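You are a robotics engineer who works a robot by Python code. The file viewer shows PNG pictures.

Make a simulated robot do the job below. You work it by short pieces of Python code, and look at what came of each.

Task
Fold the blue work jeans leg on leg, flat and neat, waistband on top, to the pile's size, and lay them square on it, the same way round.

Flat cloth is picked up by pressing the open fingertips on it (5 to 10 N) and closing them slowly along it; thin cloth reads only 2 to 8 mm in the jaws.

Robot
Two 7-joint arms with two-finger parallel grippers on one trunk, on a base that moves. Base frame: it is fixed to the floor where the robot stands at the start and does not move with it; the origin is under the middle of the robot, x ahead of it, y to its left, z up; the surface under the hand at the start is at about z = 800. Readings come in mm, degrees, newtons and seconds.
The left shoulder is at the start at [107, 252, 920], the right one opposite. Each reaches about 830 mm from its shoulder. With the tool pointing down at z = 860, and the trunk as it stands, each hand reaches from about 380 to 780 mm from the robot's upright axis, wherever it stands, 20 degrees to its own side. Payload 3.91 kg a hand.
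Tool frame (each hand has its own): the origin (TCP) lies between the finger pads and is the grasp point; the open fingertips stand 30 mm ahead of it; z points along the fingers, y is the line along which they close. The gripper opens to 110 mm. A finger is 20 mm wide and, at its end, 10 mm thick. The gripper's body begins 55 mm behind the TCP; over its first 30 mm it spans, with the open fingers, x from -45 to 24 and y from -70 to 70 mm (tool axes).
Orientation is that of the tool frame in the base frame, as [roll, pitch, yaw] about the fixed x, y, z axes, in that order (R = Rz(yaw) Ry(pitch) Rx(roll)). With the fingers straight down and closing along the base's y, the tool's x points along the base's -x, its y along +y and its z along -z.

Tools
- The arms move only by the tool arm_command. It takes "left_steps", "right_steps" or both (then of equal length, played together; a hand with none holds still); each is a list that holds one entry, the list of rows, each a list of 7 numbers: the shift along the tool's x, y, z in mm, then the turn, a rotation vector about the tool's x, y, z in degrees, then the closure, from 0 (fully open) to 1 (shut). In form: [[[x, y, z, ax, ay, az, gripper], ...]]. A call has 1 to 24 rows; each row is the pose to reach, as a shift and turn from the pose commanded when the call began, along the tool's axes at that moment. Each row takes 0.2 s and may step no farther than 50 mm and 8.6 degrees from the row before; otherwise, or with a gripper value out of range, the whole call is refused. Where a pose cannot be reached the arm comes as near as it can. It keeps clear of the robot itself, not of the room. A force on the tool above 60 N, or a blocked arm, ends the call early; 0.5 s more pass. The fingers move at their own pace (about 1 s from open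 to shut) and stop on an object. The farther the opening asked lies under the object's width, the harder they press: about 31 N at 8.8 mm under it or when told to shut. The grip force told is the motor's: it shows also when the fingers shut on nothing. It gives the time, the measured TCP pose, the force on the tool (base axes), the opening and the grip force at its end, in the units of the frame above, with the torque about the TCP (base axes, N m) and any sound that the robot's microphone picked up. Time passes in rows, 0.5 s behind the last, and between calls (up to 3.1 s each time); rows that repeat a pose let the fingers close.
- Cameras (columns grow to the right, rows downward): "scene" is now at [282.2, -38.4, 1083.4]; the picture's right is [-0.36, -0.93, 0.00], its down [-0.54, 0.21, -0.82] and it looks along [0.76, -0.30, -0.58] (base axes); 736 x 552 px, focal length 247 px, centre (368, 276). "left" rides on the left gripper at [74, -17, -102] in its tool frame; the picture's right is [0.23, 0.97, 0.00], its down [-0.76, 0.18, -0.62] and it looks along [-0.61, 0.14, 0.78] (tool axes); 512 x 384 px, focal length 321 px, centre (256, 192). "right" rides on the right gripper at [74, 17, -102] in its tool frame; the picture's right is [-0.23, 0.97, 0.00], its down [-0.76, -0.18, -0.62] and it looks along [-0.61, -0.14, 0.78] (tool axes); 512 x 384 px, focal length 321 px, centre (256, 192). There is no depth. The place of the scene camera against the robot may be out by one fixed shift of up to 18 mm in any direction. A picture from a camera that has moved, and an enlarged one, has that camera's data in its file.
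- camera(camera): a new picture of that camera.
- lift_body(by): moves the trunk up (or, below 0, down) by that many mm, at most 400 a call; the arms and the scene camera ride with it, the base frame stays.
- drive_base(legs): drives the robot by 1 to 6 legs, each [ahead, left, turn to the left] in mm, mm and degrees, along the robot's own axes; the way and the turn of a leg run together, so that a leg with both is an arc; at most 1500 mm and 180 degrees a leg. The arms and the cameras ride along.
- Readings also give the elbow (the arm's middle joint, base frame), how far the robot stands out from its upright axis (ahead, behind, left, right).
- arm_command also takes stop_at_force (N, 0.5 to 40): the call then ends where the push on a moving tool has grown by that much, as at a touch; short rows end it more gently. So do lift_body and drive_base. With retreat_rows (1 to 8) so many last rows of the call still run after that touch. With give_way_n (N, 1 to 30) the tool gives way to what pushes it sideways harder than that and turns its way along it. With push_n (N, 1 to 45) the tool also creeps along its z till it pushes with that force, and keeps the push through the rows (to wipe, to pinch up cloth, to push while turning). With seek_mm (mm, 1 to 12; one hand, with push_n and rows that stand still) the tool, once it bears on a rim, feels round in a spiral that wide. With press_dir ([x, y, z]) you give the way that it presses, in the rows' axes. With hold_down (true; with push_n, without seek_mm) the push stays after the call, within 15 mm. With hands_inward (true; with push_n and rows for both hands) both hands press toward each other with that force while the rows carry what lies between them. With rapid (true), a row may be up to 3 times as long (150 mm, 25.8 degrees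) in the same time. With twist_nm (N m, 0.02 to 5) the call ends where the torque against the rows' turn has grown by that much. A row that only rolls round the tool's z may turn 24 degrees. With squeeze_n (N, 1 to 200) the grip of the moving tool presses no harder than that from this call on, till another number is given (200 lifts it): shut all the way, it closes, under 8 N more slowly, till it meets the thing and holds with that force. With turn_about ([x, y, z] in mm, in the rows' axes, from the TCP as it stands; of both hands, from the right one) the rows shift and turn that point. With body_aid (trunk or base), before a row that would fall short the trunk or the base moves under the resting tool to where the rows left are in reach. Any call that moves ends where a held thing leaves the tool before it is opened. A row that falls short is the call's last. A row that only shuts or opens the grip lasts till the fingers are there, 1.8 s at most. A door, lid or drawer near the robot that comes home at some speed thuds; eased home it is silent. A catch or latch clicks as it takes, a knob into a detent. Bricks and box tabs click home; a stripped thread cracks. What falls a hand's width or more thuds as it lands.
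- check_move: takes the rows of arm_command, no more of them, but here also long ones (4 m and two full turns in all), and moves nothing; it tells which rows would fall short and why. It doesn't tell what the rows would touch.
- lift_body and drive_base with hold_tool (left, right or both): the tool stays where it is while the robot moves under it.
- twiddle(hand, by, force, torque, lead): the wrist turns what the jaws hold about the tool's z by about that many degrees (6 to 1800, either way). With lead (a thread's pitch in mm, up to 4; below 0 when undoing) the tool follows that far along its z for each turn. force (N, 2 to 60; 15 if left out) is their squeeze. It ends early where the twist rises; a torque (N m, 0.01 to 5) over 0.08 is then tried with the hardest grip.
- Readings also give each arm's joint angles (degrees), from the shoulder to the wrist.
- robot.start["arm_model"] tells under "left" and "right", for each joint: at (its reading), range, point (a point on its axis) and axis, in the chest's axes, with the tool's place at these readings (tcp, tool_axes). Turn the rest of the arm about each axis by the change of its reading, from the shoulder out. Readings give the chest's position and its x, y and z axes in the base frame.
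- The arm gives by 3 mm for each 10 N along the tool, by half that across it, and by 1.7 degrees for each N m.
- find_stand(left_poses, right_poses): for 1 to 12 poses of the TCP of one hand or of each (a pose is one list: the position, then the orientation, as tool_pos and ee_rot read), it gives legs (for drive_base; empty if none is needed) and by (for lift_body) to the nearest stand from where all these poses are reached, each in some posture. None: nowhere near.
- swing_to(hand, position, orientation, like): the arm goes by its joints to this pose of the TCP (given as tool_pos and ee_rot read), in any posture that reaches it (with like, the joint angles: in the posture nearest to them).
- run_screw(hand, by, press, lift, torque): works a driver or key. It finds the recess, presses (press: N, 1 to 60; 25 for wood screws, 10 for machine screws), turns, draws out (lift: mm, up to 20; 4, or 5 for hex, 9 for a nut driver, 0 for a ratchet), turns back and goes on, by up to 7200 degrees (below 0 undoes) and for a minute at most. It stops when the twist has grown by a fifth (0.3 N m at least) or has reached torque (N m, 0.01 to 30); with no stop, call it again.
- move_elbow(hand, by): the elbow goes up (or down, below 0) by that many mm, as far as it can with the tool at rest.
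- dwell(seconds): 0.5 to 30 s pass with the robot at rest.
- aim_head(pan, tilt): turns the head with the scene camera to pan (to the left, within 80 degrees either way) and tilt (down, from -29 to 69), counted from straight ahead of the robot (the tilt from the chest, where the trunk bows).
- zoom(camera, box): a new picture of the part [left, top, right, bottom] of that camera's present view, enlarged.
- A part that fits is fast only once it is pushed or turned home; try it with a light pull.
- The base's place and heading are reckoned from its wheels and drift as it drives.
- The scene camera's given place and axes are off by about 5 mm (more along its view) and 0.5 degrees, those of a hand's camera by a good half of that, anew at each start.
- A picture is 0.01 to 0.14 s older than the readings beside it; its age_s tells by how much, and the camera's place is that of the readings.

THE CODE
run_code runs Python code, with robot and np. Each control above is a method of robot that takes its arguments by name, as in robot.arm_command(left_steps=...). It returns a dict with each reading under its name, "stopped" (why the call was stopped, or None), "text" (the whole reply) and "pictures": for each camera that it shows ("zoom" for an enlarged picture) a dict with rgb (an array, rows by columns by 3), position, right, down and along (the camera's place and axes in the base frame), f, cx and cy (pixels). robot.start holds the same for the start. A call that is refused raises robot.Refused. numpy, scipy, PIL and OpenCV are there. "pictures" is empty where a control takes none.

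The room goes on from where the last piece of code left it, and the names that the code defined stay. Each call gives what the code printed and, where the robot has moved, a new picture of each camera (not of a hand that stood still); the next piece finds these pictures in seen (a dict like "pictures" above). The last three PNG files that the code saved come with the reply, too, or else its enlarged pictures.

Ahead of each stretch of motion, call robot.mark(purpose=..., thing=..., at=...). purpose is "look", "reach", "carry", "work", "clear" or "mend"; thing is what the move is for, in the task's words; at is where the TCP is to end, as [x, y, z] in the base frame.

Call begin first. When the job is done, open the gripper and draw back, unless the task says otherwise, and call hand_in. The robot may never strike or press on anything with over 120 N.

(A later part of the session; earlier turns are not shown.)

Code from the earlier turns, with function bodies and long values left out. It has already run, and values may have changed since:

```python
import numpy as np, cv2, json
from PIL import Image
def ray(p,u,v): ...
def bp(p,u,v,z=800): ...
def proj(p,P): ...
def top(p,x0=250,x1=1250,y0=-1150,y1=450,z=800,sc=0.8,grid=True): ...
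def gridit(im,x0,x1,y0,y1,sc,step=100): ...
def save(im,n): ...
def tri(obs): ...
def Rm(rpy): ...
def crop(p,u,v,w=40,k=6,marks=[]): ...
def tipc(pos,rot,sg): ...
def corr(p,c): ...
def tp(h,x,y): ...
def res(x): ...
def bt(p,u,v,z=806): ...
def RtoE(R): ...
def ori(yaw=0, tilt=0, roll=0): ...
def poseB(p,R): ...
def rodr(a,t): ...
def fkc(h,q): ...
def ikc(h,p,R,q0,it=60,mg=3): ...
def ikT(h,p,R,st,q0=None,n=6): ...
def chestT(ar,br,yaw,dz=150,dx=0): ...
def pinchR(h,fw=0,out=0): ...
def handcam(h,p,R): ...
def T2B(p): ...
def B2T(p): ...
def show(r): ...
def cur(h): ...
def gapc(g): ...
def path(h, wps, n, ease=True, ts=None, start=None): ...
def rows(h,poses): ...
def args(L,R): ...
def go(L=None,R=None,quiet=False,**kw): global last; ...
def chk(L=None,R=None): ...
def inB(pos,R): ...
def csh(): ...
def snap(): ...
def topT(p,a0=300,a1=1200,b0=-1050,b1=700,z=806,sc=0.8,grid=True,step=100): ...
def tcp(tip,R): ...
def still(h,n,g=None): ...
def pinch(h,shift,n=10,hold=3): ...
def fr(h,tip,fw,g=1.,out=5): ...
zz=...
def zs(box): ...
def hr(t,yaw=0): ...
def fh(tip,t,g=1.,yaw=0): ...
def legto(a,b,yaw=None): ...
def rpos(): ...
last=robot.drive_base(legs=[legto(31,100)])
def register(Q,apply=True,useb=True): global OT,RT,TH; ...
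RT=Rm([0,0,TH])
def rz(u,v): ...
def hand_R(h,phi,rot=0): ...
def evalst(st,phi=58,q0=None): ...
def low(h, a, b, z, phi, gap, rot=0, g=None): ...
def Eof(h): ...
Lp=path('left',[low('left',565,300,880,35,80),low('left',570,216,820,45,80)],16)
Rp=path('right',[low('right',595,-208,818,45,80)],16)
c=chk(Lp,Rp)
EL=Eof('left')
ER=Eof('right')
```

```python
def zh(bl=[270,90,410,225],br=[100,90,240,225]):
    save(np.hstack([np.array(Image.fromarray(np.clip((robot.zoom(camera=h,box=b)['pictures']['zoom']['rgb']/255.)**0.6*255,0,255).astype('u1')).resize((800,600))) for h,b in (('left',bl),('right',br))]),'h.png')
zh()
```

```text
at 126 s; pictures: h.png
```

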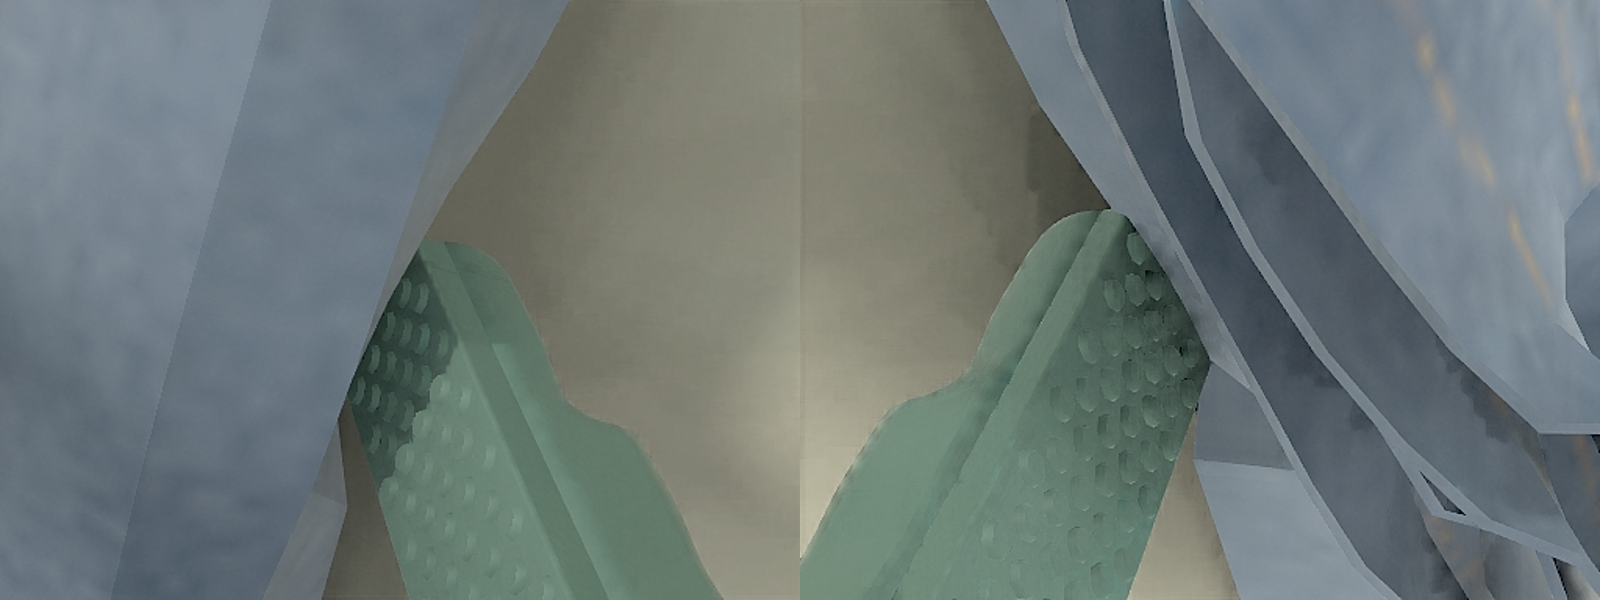

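```python
zl=EL[2];zr=ER[2]
go(path('left',[low('left',570,176,zl+10,54,79),low('left',570,168,zl+12,63,79)],7),path('right',[low('right',596,-167,zr+10,54,80.8),low('right',596,-159,zr+12,63,80.8)],7));print(Eof('left'),Eof('right'))
zh([250,70,430,225],[80,70,260,225])
```

```text
stopped: None | t 127.4
left T [570.6 174.7 872.4] z [-0.   -0.9  -0.44] y [-0.    0.44 -0.9 ] F [-0.4 -0.6 -1. ] gap 79.2 grip 0.5 q [94.2, 40.8, -70.7, 95.2, 120.9, -48.6, 29.9] elb [350. 561. 954.]
right T [ 596.2 -165.8  865.5] z [-0.    0.9  -0.44] y [0.   0.44 0.9 ] F [-0.2 -0.5 -0.5] gap 80.9 grip 0.5 q [91.7, 58.6, -65.9, 79.8, 139.1, -70.6, 4.7] elb [ 299. -411.  983.]
robot T [ 37.2 103. ] 0.8 chest [  96.4  107.9 1081.3] [-333.0, 181.0] [600.0, 310.0, 520.0, 590.0] [0.0, 48.0]
["left joints allow a turn about the tool's z of: [210.0, -170.0]", "right joints allow a turn about the tool's z of: [180.0, -190.0]"]
[570.44425989 166.18759867 821.82918433] [ 596.04195929 -157.77867173  814.13829332]
at 128 s; pictures: scene, right, left, h.png
```

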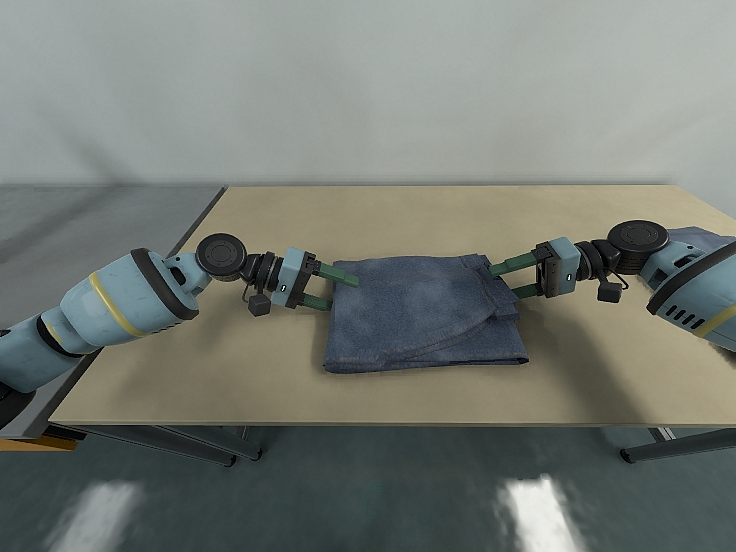

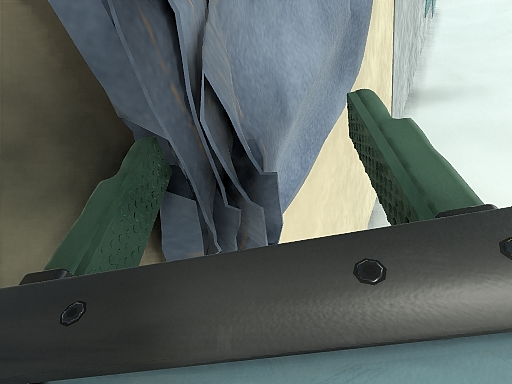

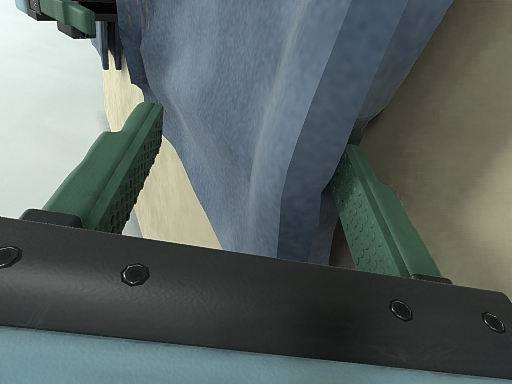

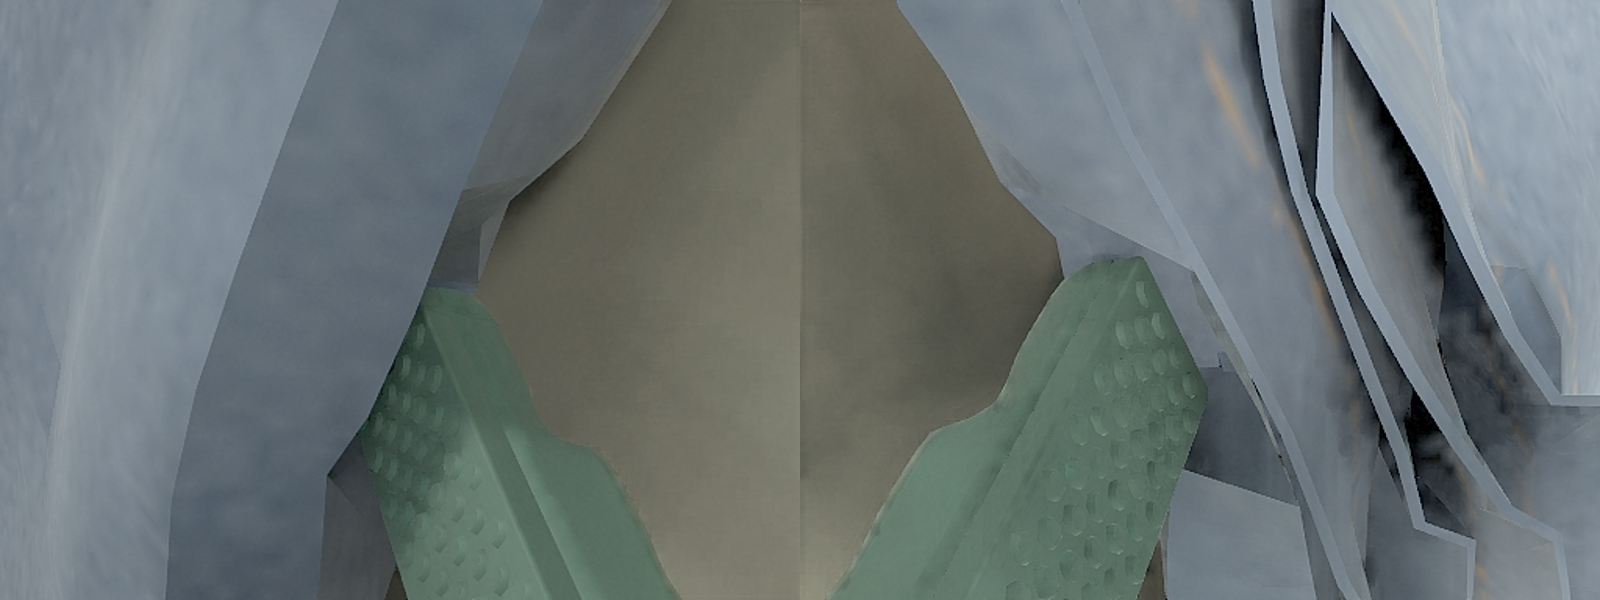

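```python
robot.mark(purpose="mend",thing="folded jeans",at=T2B([560,230,960]).round(0).tolist())
Lp=path('left',[low('left',570,190,zl+8,62,79),low('left',570,222,zl+25,55,75),(tcp([535,205,935],hr(-20)),hr(-20),gapc(50))],14)
Rp=path('right',[low('right',596,-182,zr+8,63,80.8),low('right',584,-222,zr+10,66,80.8)],14)
c=chk(Lp,Rp)
if 'every row' in c['text']:
    go(Lp,Rp)
    Z=zs([305,225,545,405]);save(Z['rgb'],'z.png');save(topT(Z,400,780,-230,250,820,2.2,step=20),'a.png')
```

```text
every row is in reach
stopped: None | t 130.6
left T [535.1 214.9 962.9] z [ 0.   -0.34 -0.94] y [-0.    0.94 -0.34] F [-0.1 -0.8 -0.3] gap 50.2 grip 0.1 q [126.6, 37.9, -83.8, 104.6, 103.9, -79.7, 66.4] elb [ 385.  546. 1096.]
right T [ 584.6 -232.4  864.4] z [ 0.    0.91 -0.4 ] y [0.   0.4  0.91] F [-0.   0.4 -0.1] gap 80.8 grip 0.0 q [90.1, 62.8, -64.9, 73.0, 144.8, -78.8, -3.2] elb [ 280. -425.  988.]
robot T [ 37.2 103. ] 0.8 chest [  96.6  108.  1080. ] [-333.0, 181.0] [580.0, 310.0, 500.0, 610.0] [0.0, 48.0]
["left joints allow a turn about the tool's z of: [240.0, -110.0]", "right joints allow a turn about the tool's z of: [180.0, -180.0]"]
at 131 s; pictures: scene, right, left, z.png, a.png
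```

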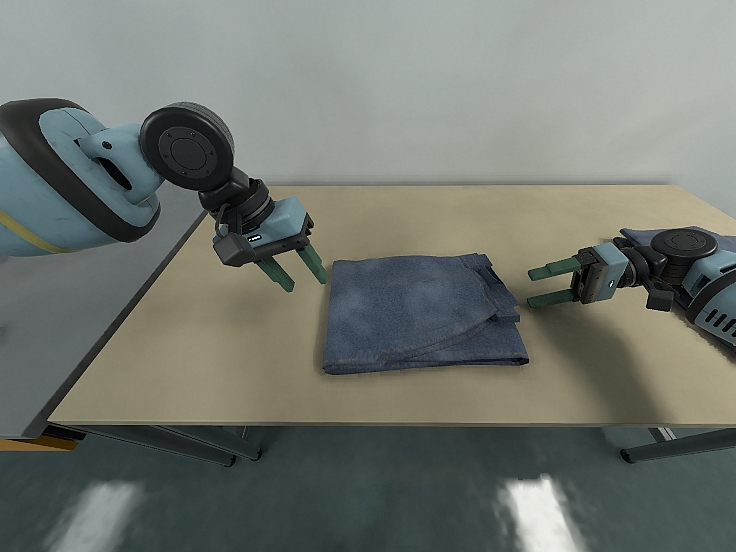

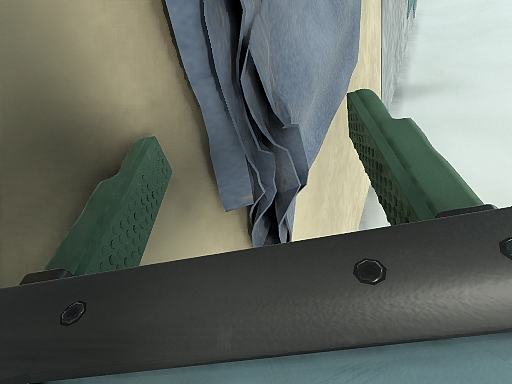

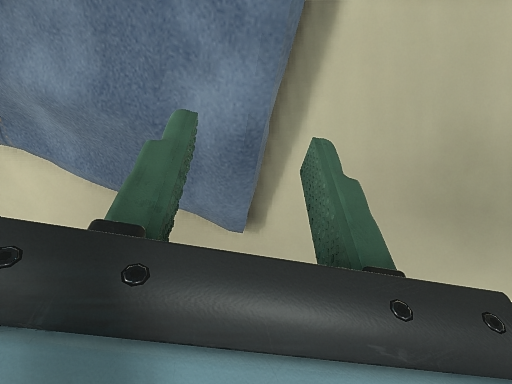

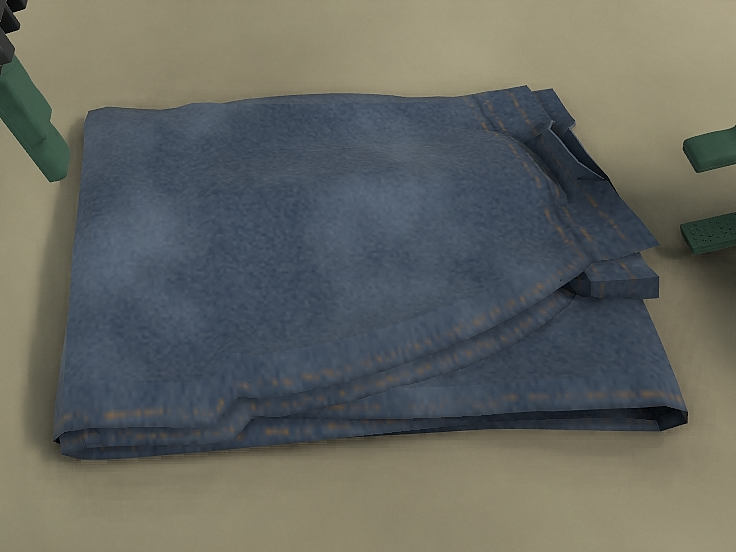

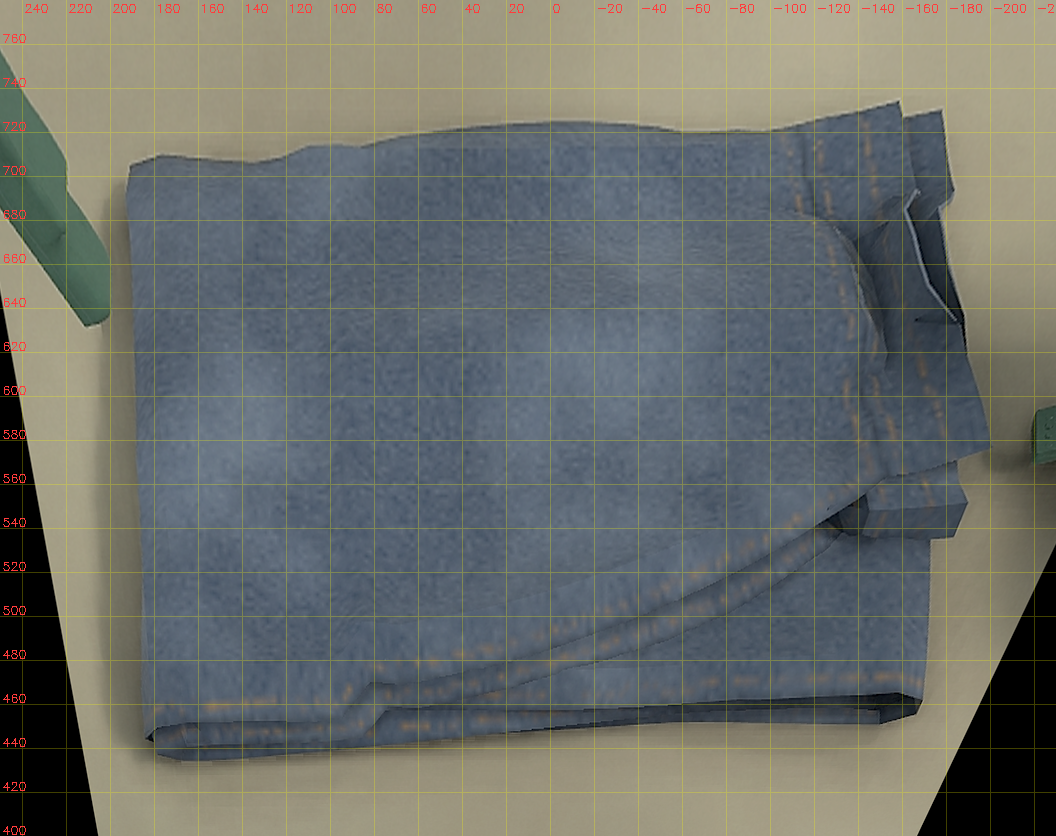

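```python
robot.mark(purpose="reach",thing="leg fold of the jeans",at=T2B([503,-138,842]).round(0).tolist())
last=robot.drive_base(legs=[legto(37,-140)],hold_tool='right');show(last)
g44=gapc(44)
Lp=path('left',[fh([506,-125,890],-3,g44),fh([503,-138,850],0,g44)],7)
c=chk(Lp,None)
if 'every row' in c['text']:
    go(Lp,None)
    Q=snap();register(Q)
    HL=robot.camera(camera='left')['pictures']['left']
    save(np.hstack([topT(Q,420,620,-240,-40,818,3,step=20),topT(HL,420,620,-240,-40,820,3,step=20)]),'a.png')
```

```text
stopped: None | t 136.0
left T [535.7 -28.  962.9] z [ 0.   -0.34 -0.94] y [-0.    0.94 -0.34] F [-0.2 -0.8 -0.6] gap 50.2 grip 0.0 q [126.5, 37.8, -83.8, 104.6, 103.9, -79.7, 66.4] elb [ 386.  303. 1096.]
right T [ 585.2 -231.9  864.6] z [-0.    0.91 -0.4 ] y [0.   0.4  0.91] F [0.1 0.3 0. ] gap 80.8 grip 0.0 q [94.6, 46.5, -73.2, 93.2, 131.2, -48.0, 19.8] elb [ 350. -605.  963.]
robot T [  40.7 -135.3] 1.2 chest [  97.5 -136.1 1080.4] [-333.0, 181.0] [590.0, 310.0, 500.0, 550.0] [0.0, 48.0]
every row is in reach
stopped: None | t 137.8
left T [ 503.2 -138.1  879.6] z [-0. -0. -1.] y [-0.  1. -0.] F [-0.5 -0.6 -0.5] gap 44.2 grip 0.0 q [126.8, 12.0, -95.6, 97.1, 94.5, -84.9, 83.6] elb [ 440.  163. 1095.]
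right T [ 585.2 -231.9  864.7] z [-0.    0.91 -0.4 ] y [0.   0.4  0.91] F [-0.   0.4  0. ] gap 80.8 grip 0.0 q [94.8, 46.6, -73.2, 93.4, 131.1, -48.1, 19.9] elb [ 350. -605.  963.]
robot T [  40.7 -135.3] 1.2 chest [  97.8 -136.  1079.3] [-333.0, 181.0] [590.0, 310.0, 350.0, 550.0] [0.0, 48.0]
["left joints allow a turn about the tool's z of: [250.0, -90.0]"]
far 18 a at b=0: 1117.5 slope deg -0.09 b range -900.0 -220.0
near 24 a at b=0: 366.7 slope deg -0.32 b range -620.0 380.0
right 9 b at a=730: -967.5 slope deg -0.10
at 138 s; pictures: scene, left, a.png
```

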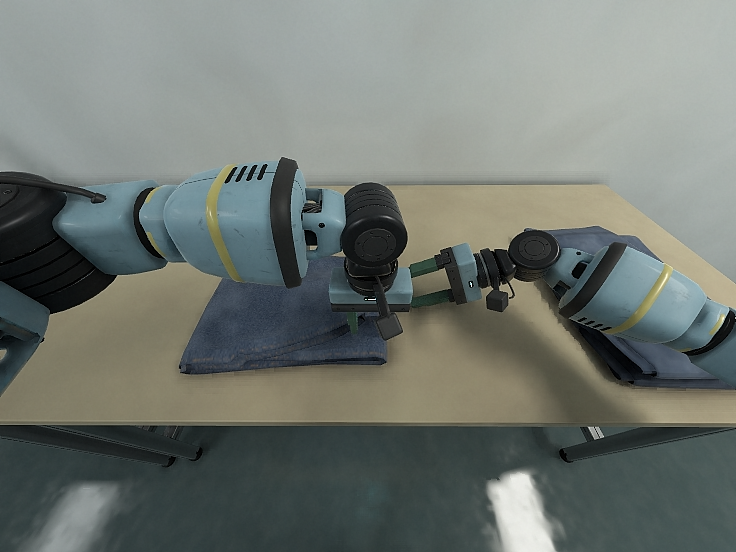

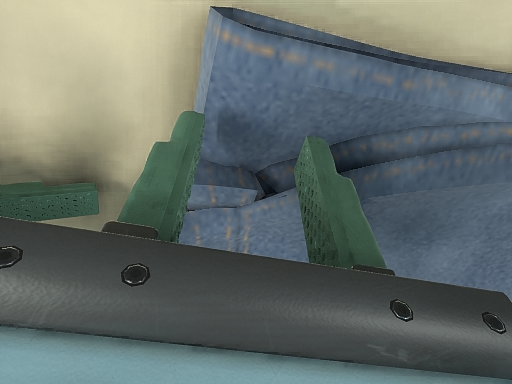

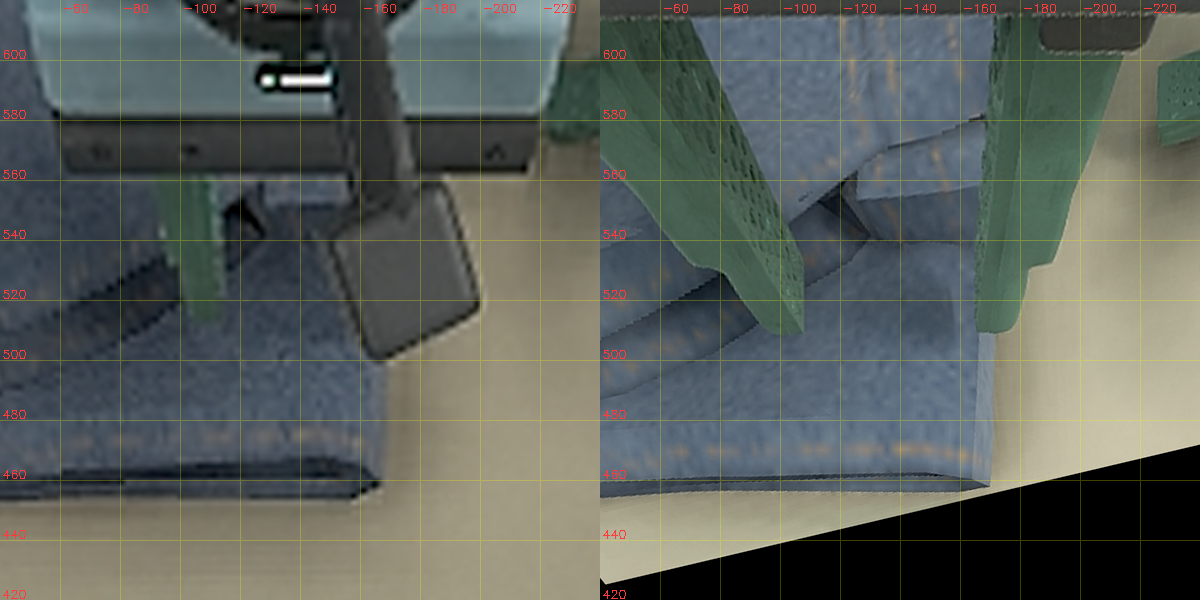

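```python
go(path('left',[fh([501,-134,824],0,gapc(40))],3),None,quiet=True)
go(still('left',7),None,push_n=6);print(RT.T@last['left_wrist_torque'])
if last['left_ft_force'][2]>3.5:
    robot.mark(purpose="work",thing="leg fold of the jeans",at=T2B([501,-120,905]).round(0).tolist())
    go(pinch('left',[0,14,0],n=8,hold=2),None,push_n=6)
```

```text
stopped: None | t 140.7
left T [ 501.  -134.6  845.8] z [ 0.01 -0.01 -1.  ] y [-0.    1.   -0.01] F [-1.  -0.5  5.1] gap 40.2 grip 0.2 q [123.6, 12.6, -97.7, 98.2, 90.4, -82.3, 84.4] elb [ 440.  166. 1075.]
right T [ 584.8 -231.9  864.7] z [-0.    0.91 -0.4 ] y [0.   0.4  0.91] F [-0.   0.3 -0.1] gap 80.8 grip 0.0 q [94.8, 46.6, -73.1, 93.4, 131.1, -48.1, 19.9] elb [ 350. -605.  963.]
robot T [  40.7 -135.3] 1.2 chest [  97.4 -135.9 1079.3] [-333.0, 181.0] [590.0, 310.0, 350.0, 550.0] [0.0, 48.0]
['left_mean force: [-0.67, -0.6, 2.11]', 'right_mean force: [0.07, 0.35, -0.09]', "left joints allow a turn about the tool's z of: [250.0, -80.0]"]
[ 0.01068562 -0.0598817   0.01      ]
stopped: None | t 142.9
left T [ 501.5 -121.9  844.7] z [ 0.01 -0.   -1.  ] y [ 0.  1. -0.] F [-0.5 -3.4  5.9] gap 6.7 grip 7.9 q [123.5, 14.7, -97.7, 99.7, 90.1, -82.3, 83.7] elb [ 437.  179. 1074.]
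right T [ 584.8 -232.1  864.7] z [-0.    0.92 -0.4 ] y [0.   0.4  0.92] F [0.1 0.4 0. ] gap 80.8 grip 0.1 q [94.8, 46.6, -73.1, 93.4, 131.1, -48.1, 19.9] elb [ 350. -605.  963.]
robot T [  40.7 -135.3] 1.2 chest [  97.4 -136.1 1079.3] [-333.0, 181.0] [590.0, 310.0, 360.0, 550.0] [0.0, 48.0]
['left_mean force: [-1.59, -3.03, 5.86]', 'right_mean force: [0.1, 0.34, -0.09]', "left joints allow a turn about the tool's z of: [250.0, -80.0]"]
at 143 s; pictures: scene, left
```

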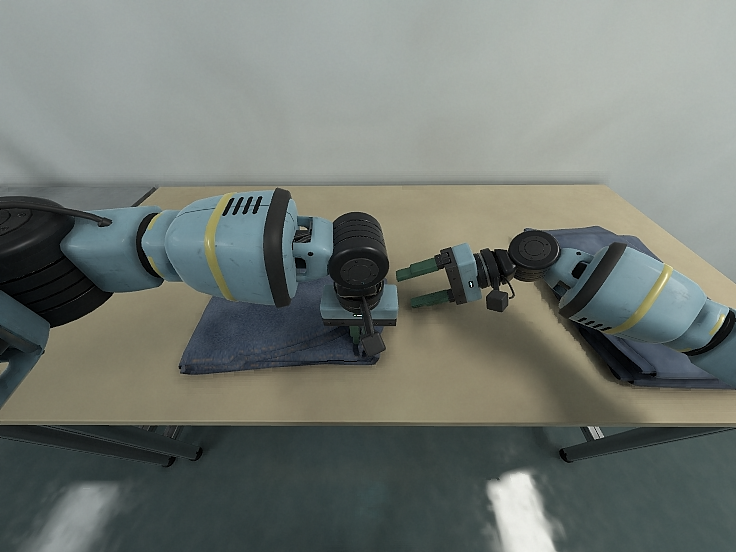

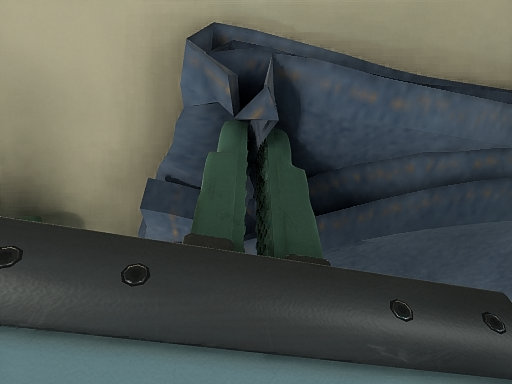

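```python
go(path('left',[fh([503,-124,872],-6)],6),None)
p=robot.camera(camera='right')['pictures']['right']
save(cv2.resize(np.clip((p['rgb']/255.)**0.7*255,0,255).astype('u1'),None,fx=2,fy=2,interpolation=cv2.INTER_CUBIC),'h.png')
zz([[300,270,460,390]])
```

```text
stopped: None | t 144.5
left T [ 502.9 -119.1  899. ] z [-0.  -0.1 -1. ] y [ 0.   1.  -0.1] F [ 0.6  0.3 -2.2] gap 6.5 grip 6.9 q [126.0, 18.5, -91.5, 102.0, 94.8, -83.5, 82.1] elb [ 432.  199. 1092.]
right T [ 585.2 -231.9  864.6] z [-0.    0.91 -0.4 ] y [0.   0.4  0.91] F [-0.1  0.2  0. ] gap 80.8 grip 0.1 q [94.8, 46.6, -73.1, 93.4, 131.2, -48.1, 19.9] elb [ 350. -605.  963.]
robot T [  40.8 -135.3] 1.2 chest [  97.9 -135.9 1079.3] [-333.0, 181.0] [590.0, 310.0, 380.0, 550.0] [0.0, 48.0]
["left joints allow a turn about the tool's z of: [250.0, -90.0]"]
at 145 s; pictures: scene, left, h.png, z.png
```

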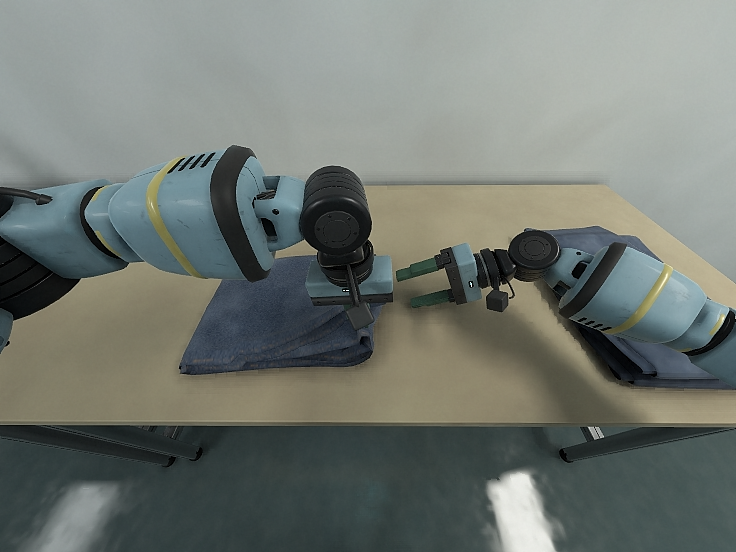

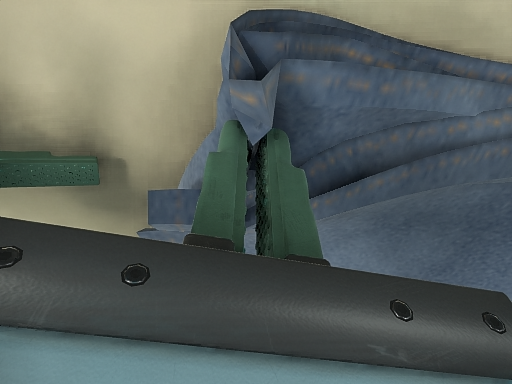

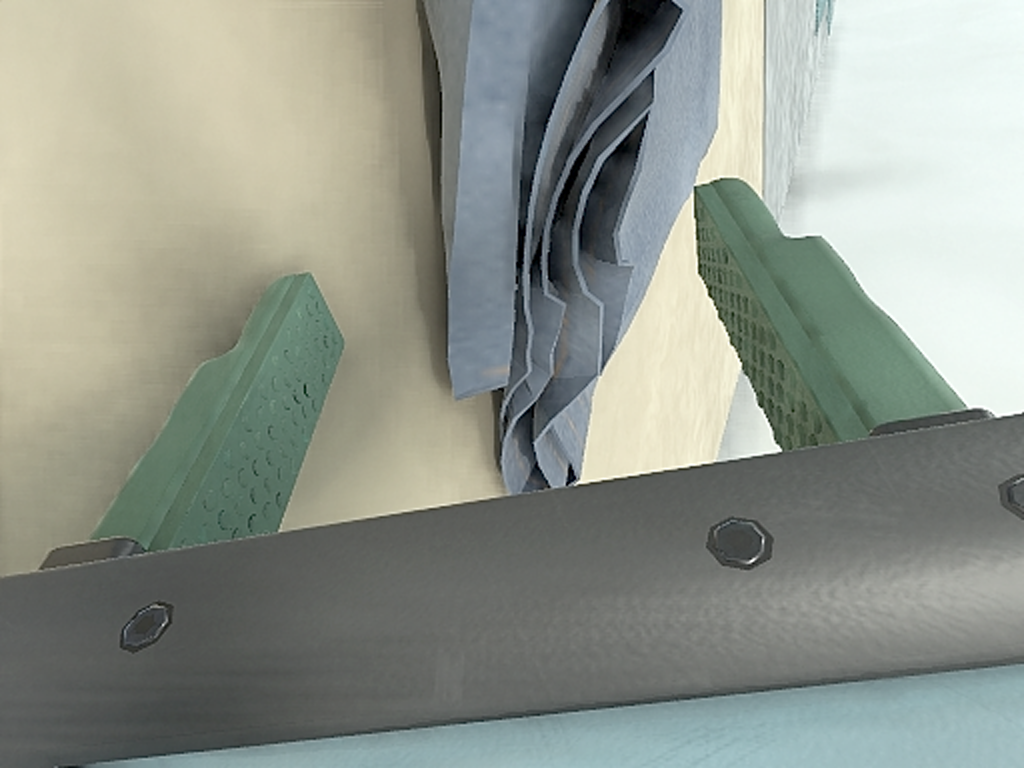

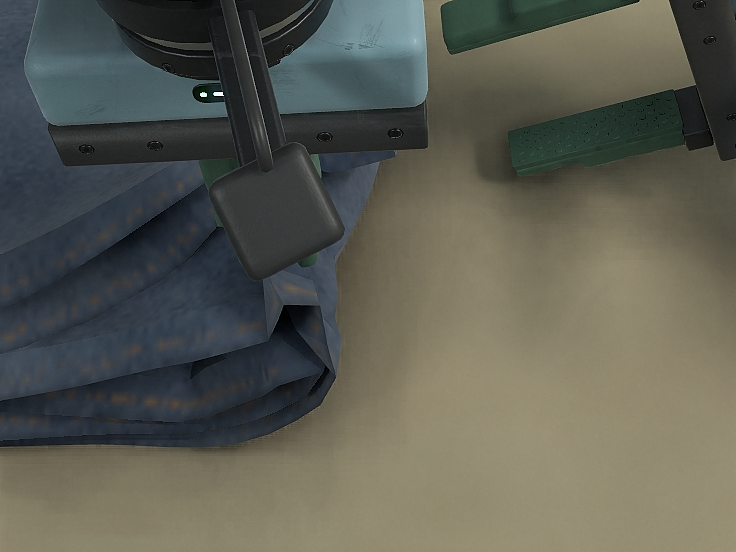

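```python
go(path('left',[fh([512,-136,905],-10)],5),None)
p=robot.camera(camera='right')['pictures']['right']
save(cv2.resize(np.clip((p['rgb']/255.)**0.7*255,0,255).astype('u1'),None,fx=2,fy=2,interpolation=cv2.INTER_CUBIC),'h.png')
zz([[300,270,460,390]])
```

```text
stopped: None | t 146.0
left T [ 512.2 -130.3  934.4] z [ 0.   -0.17 -0.98] y [-0.    0.98 -0.17] F [ 0.5  0.6 -2.4] gap 6.0 grip 5.4 q [127.4, 18.5, -88.4, 99.8, 97.5, -82.6, 80.4] elb [ 431.  200. 1106.]
right T [ 585.2 -231.8  864.5] z [-0.    0.91 -0.4 ] y [0.   0.4  0.91] F [-0.1  0.3 -0.2] gap 80.8 grip 0.1 q [94.3, 46.4, -73.2, 93.0, 131.2, -48.0, 19.4] elb [ 350. -604.  965.]
robot T [  40.7 -135.3] 1.2 chest [  97.3 -135.9 1082.4] [-333.0, 181.0] [590.0, 310.0, 380.0, 550.0] [0.0, 48.0]
["left joints allow a turn about the tool's z of: [250.0, -90.0]"]
at 146 s; pictures: scene, left, h.png, z.png
```

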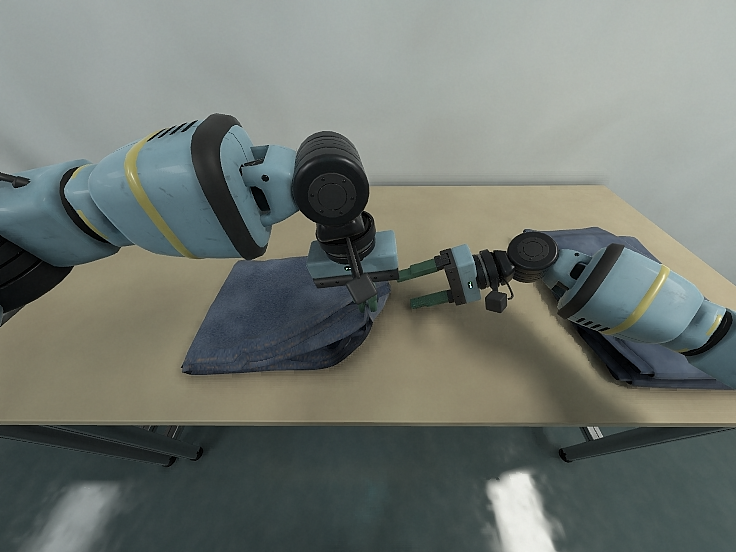

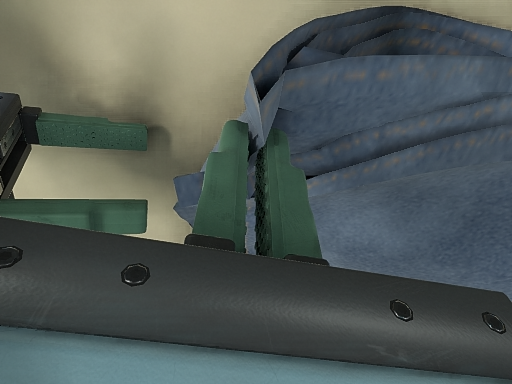

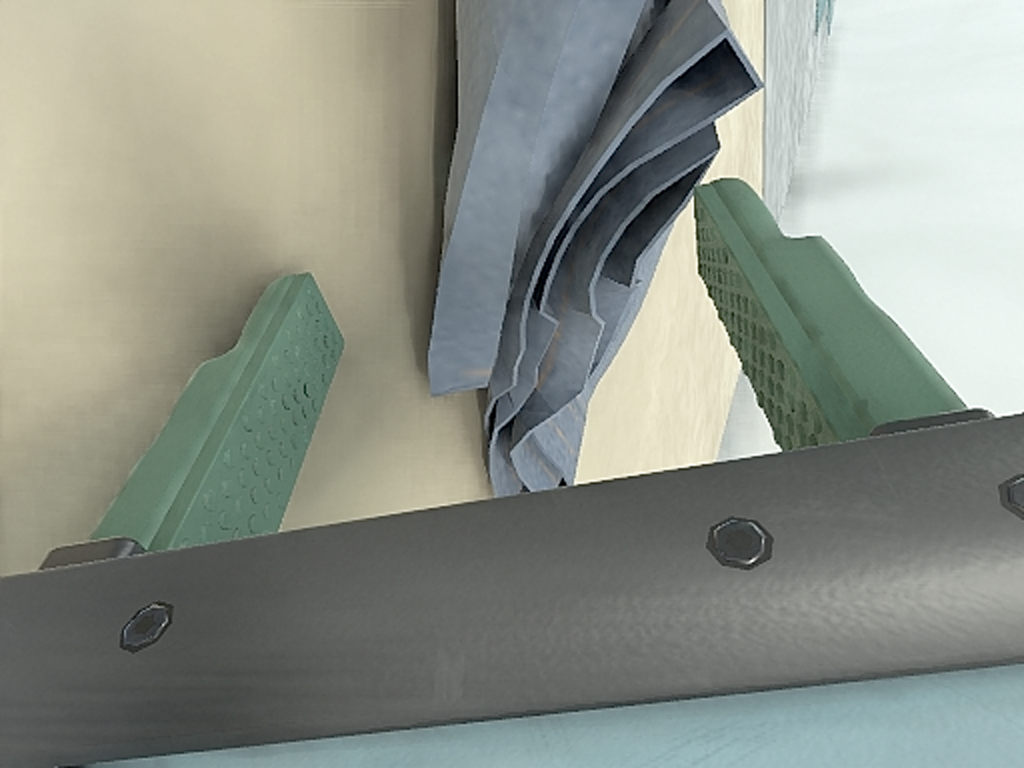

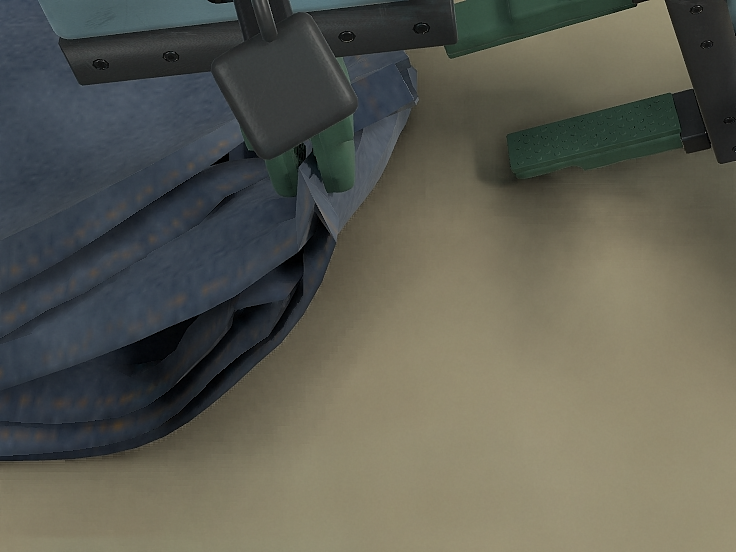

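```python
def atb(p,u,v,b):
    o=B2T(p['position']);d=RT.T@ray(p,u,v);return (o+d*(b-o[1])/d[1]).round(0)
for q in ((430,352),(445,240),(458,178),(485,100),(508,20)):
    print('edge',q,[atb(p,q[0]/2,q[1]/2,b).tolist() for b in (-175,-160)])
for q in ((430,392),(447,215),(458,130),(456,20),(433,150),(440,20)):
    print('contact',q,bt(p,q[0]/2,q[1]/2,798))
for q in ((763,86),(718,148),(640,283)):
    print('waist',q,[atb(p,q[0]/2,q[1]/2,b).tolist() for b in (-180,-160)])
print(Eof('right'))
```

```text
edge (430, 352) [[633.0, -175.0, 796.0], [645.0, -160.0, 783.0]]
edge (445, 240) [[590.0, -175.0, 817.0], [598.0, -160.0, 806.0]]
edge (458, 178) [[571.0, -175.0, 828.0], [577.0, -160.0, 818.0]]
edge (485, 100) [[552.0, -175.0, 841.0], [556.0, -160.0, 833.0]]
edge (508, 20) [[536.0, -175.0, 852.0], [539.0, -160.0, 845.0]]
contact (430, 392) [ 642. -185.  798.]
contact (447, 215) [ 597. -143.  798.]
contact (458, 130) [ 576. -122.  798.]
contact (456, 20) [ 545. -104.  798.]
contact (433, 150) [ 575. -140.  798.]
contact (440, 20) [ 543. -114.  798.]
waist (763, 86) [[555.0, -180.0, 905.0], [561.0, -160.0, 903.0]]
waist (718, 148) [[566.0, -180.0, 896.0], [574.0, -160.0, 893.0]]
waist (640, 283) [[600.0, -180.0, 876.0], [613.0, -160.0, 869.0]]
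[ 585.04235132 -221.44516791  813.5996613 ]
at 146 s; pictures: none, as the robot has not moved
```

```python
robot.mark(purpose="reach",thing="folded jeans",at=T2B([578,-134,870]).round(0).tolist())
Rp=path('right',[low('right',579,-200,808,67,106),low('right',578,-130,807.5,67,108)],10)
c=chk(None,Rp)
if 'every row' in c['text']:
    go(None,Rp);print(Eof('right'))
    zz([[300,240,480,375]])
```

```text
every row is in reach
stopped: None | t 148.6
left T [ 512.  -130.1  934.4] z [ 0.   -0.17 -0.98] y [-0.    0.98 -0.17] F [ 0.3  0.4 -2.3] gap 6.0 grip 5.3 q [127.8, 18.5, -88.2, 99.9, 97.7, -82.8, 80.5] elb [ 431.  200. 1104.]
right T [ 578.  -135.7  870.4] z [-0.    0.92 -0.39] y [-0.    0.39  0.92] F [-0.1 -0.  -0.2] gap 106.8 grip 0.5 q [98.4, 36.0, -78.3, 93.8, 124.3, -38.6, 29.6] elb [ 388. -554.  961.]
robot T [  40.7 -135.3] 1.2 chest [  97.7 -135.6 1079.9] [-333.0, 181.0] [590.0, 310.0, 380.0, 500.0] [0.0, 48.0]
["right joints allow a turn about the tool's z of: [170.0, -210.0]"]
[ 578.00626467 -129.66548243  807.69261003]
at 149 s; pictures: scene, right, z.png
```

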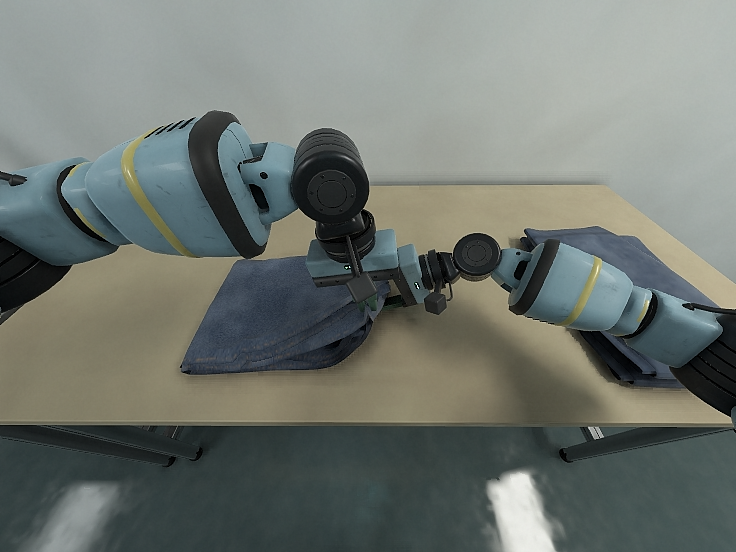

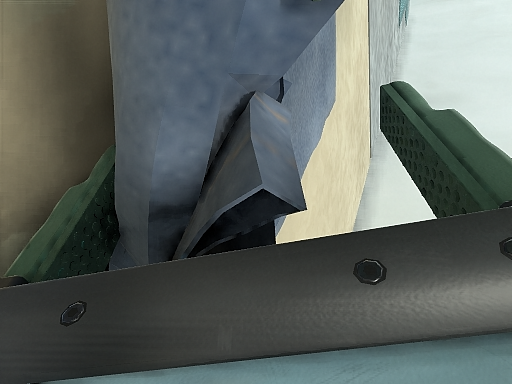

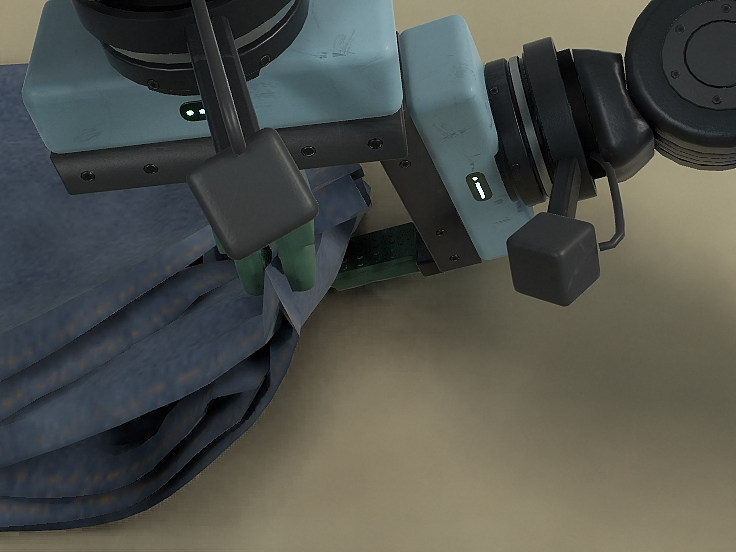

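```python
def fl(tip,t,fw,g):
    R=Rm([0,-fw,0])@hr(t);return (tcp(tip,R),R,g)
robot.mark(purpose="clear",thing="leg fold of the jeans",at=T2B([480,-90,935]).round(0).tolist())
Lp=path('left',[fl([505,-132,868],-18,8,1.),fl([501,-130,832],-20,12,1.)],7)
c=chk(Lp,None)
if 'every row' in c['text']:
    go(Lp,None)
    Lp=path('left',[fl([501,-131,836],-20,12,gapc(36)),fl([490,-100,905],-22,12,gapc(50))],10,ts=[0.4,1])
    go(Lp,None)
    zz([[300,260,480,395]])
```

```text
every row is in reach
stopped: None | t 150.5
left T [ 494.6 -121.2  860.9] z [ 0.19 -0.35 -0.92] y [ 0.07  0.94 -0.34] F [ 0.  -1.3  0.6] gap 5.9 grip 4.9 q [119.2, 27.5, -93.6, 116.1, 74.6, -66.1, 88.3] elb [ 415.  250. 1055.]
right T [ 577.5 -135.8  870.2] z [-0.    0.92 -0.39] y [0.   0.39 0.92] F [-0.3  0.3 -1.2] gap 106.9 grip 0.3 q [98.1, 35.9, -78.3, 93.8, 124.4, -38.5, 29.4] elb [ 388. -554.  961.]
robot T [  40.8 -135.3] 1.2 chest [  97.4 -136.  1080.9] [-333.0, 181.0] [590.0, 310.0, 440.0, 500.0] [0.0, 48.0]
["left joints allow a turn about the tool's z of: [260.0, -90.0]"]
stopped: None | t 153.4
left T [484.1 -88.3 931.6] z [ 0.19 -0.38 -0.91] y [ 0.08  0.93 -0.37] F [ 0.  -0.7 -0.5] gap 51.1 grip 0.1 q [124.8, 34.8, -87.5, 121.6, 84.5, -69.3, 84.7] elb [ 396.  287. 1089.]
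right T [ 577.6 -135.9  870.2] z [-0.    0.92 -0.39] y [0.   0.39 0.92] F [-0.1  0.3 -1.1] gap 106.9 grip 0.3 q [97.9, 35.9, -78.3, 93.6, 124.5, -38.6, 29.1] elb [ 388. -553.  962.]
robot T [  40.8 -135.3] 1.2 chest [  97.3 -136.  1082.4] [-333.0, 181.0] [590.0, 310.0, 480.0, 500.0] [0.0, 48.0]
["left joints allow a turn about the tool's z of: [250.0, -90.0]"]
at 154 s; pictures: scene, left, z.png
```

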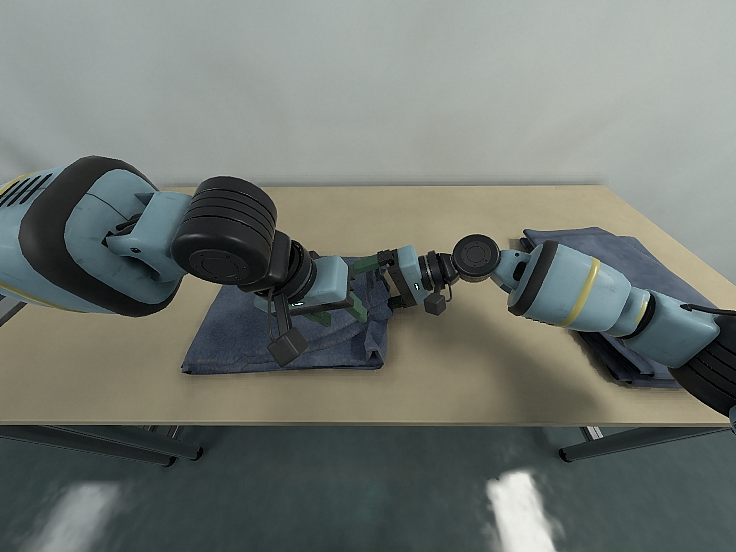

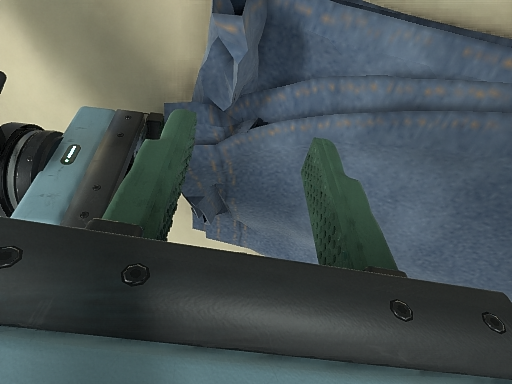

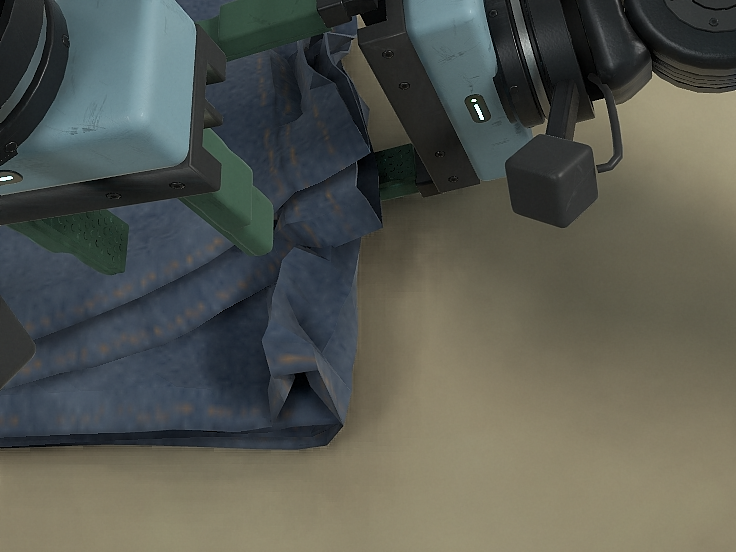

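```python
Z=zs([335,295,425,385]);HL=robot.camera(camera='left')['pictures']['left']
save(np.hstack([topT(Z,430,580,-210,-60,822,4,step=10),topT(HL,430,580,-210,-60,822,4,step=10)]),'a.png')
save(np.hstack([Z['rgb'],np.array(Image.fromarray(robot.zoom(camera='left',box=[140,0,340,150])['pictures']['zoom']['rgb']).resize((736,552)))]),'z.png')
p=robot.camera(camera='right')['pictures']['right']
save(cv2.resize(np.clip((p['rgb']/255.)**0.7*255,0,255).astype('u1'),None,fx=2,fy=2,interpolation=cv2.INTER_CUBIC),'h.png')
```

```text
at 154 s; pictures: a.png, z.png, h.png
```

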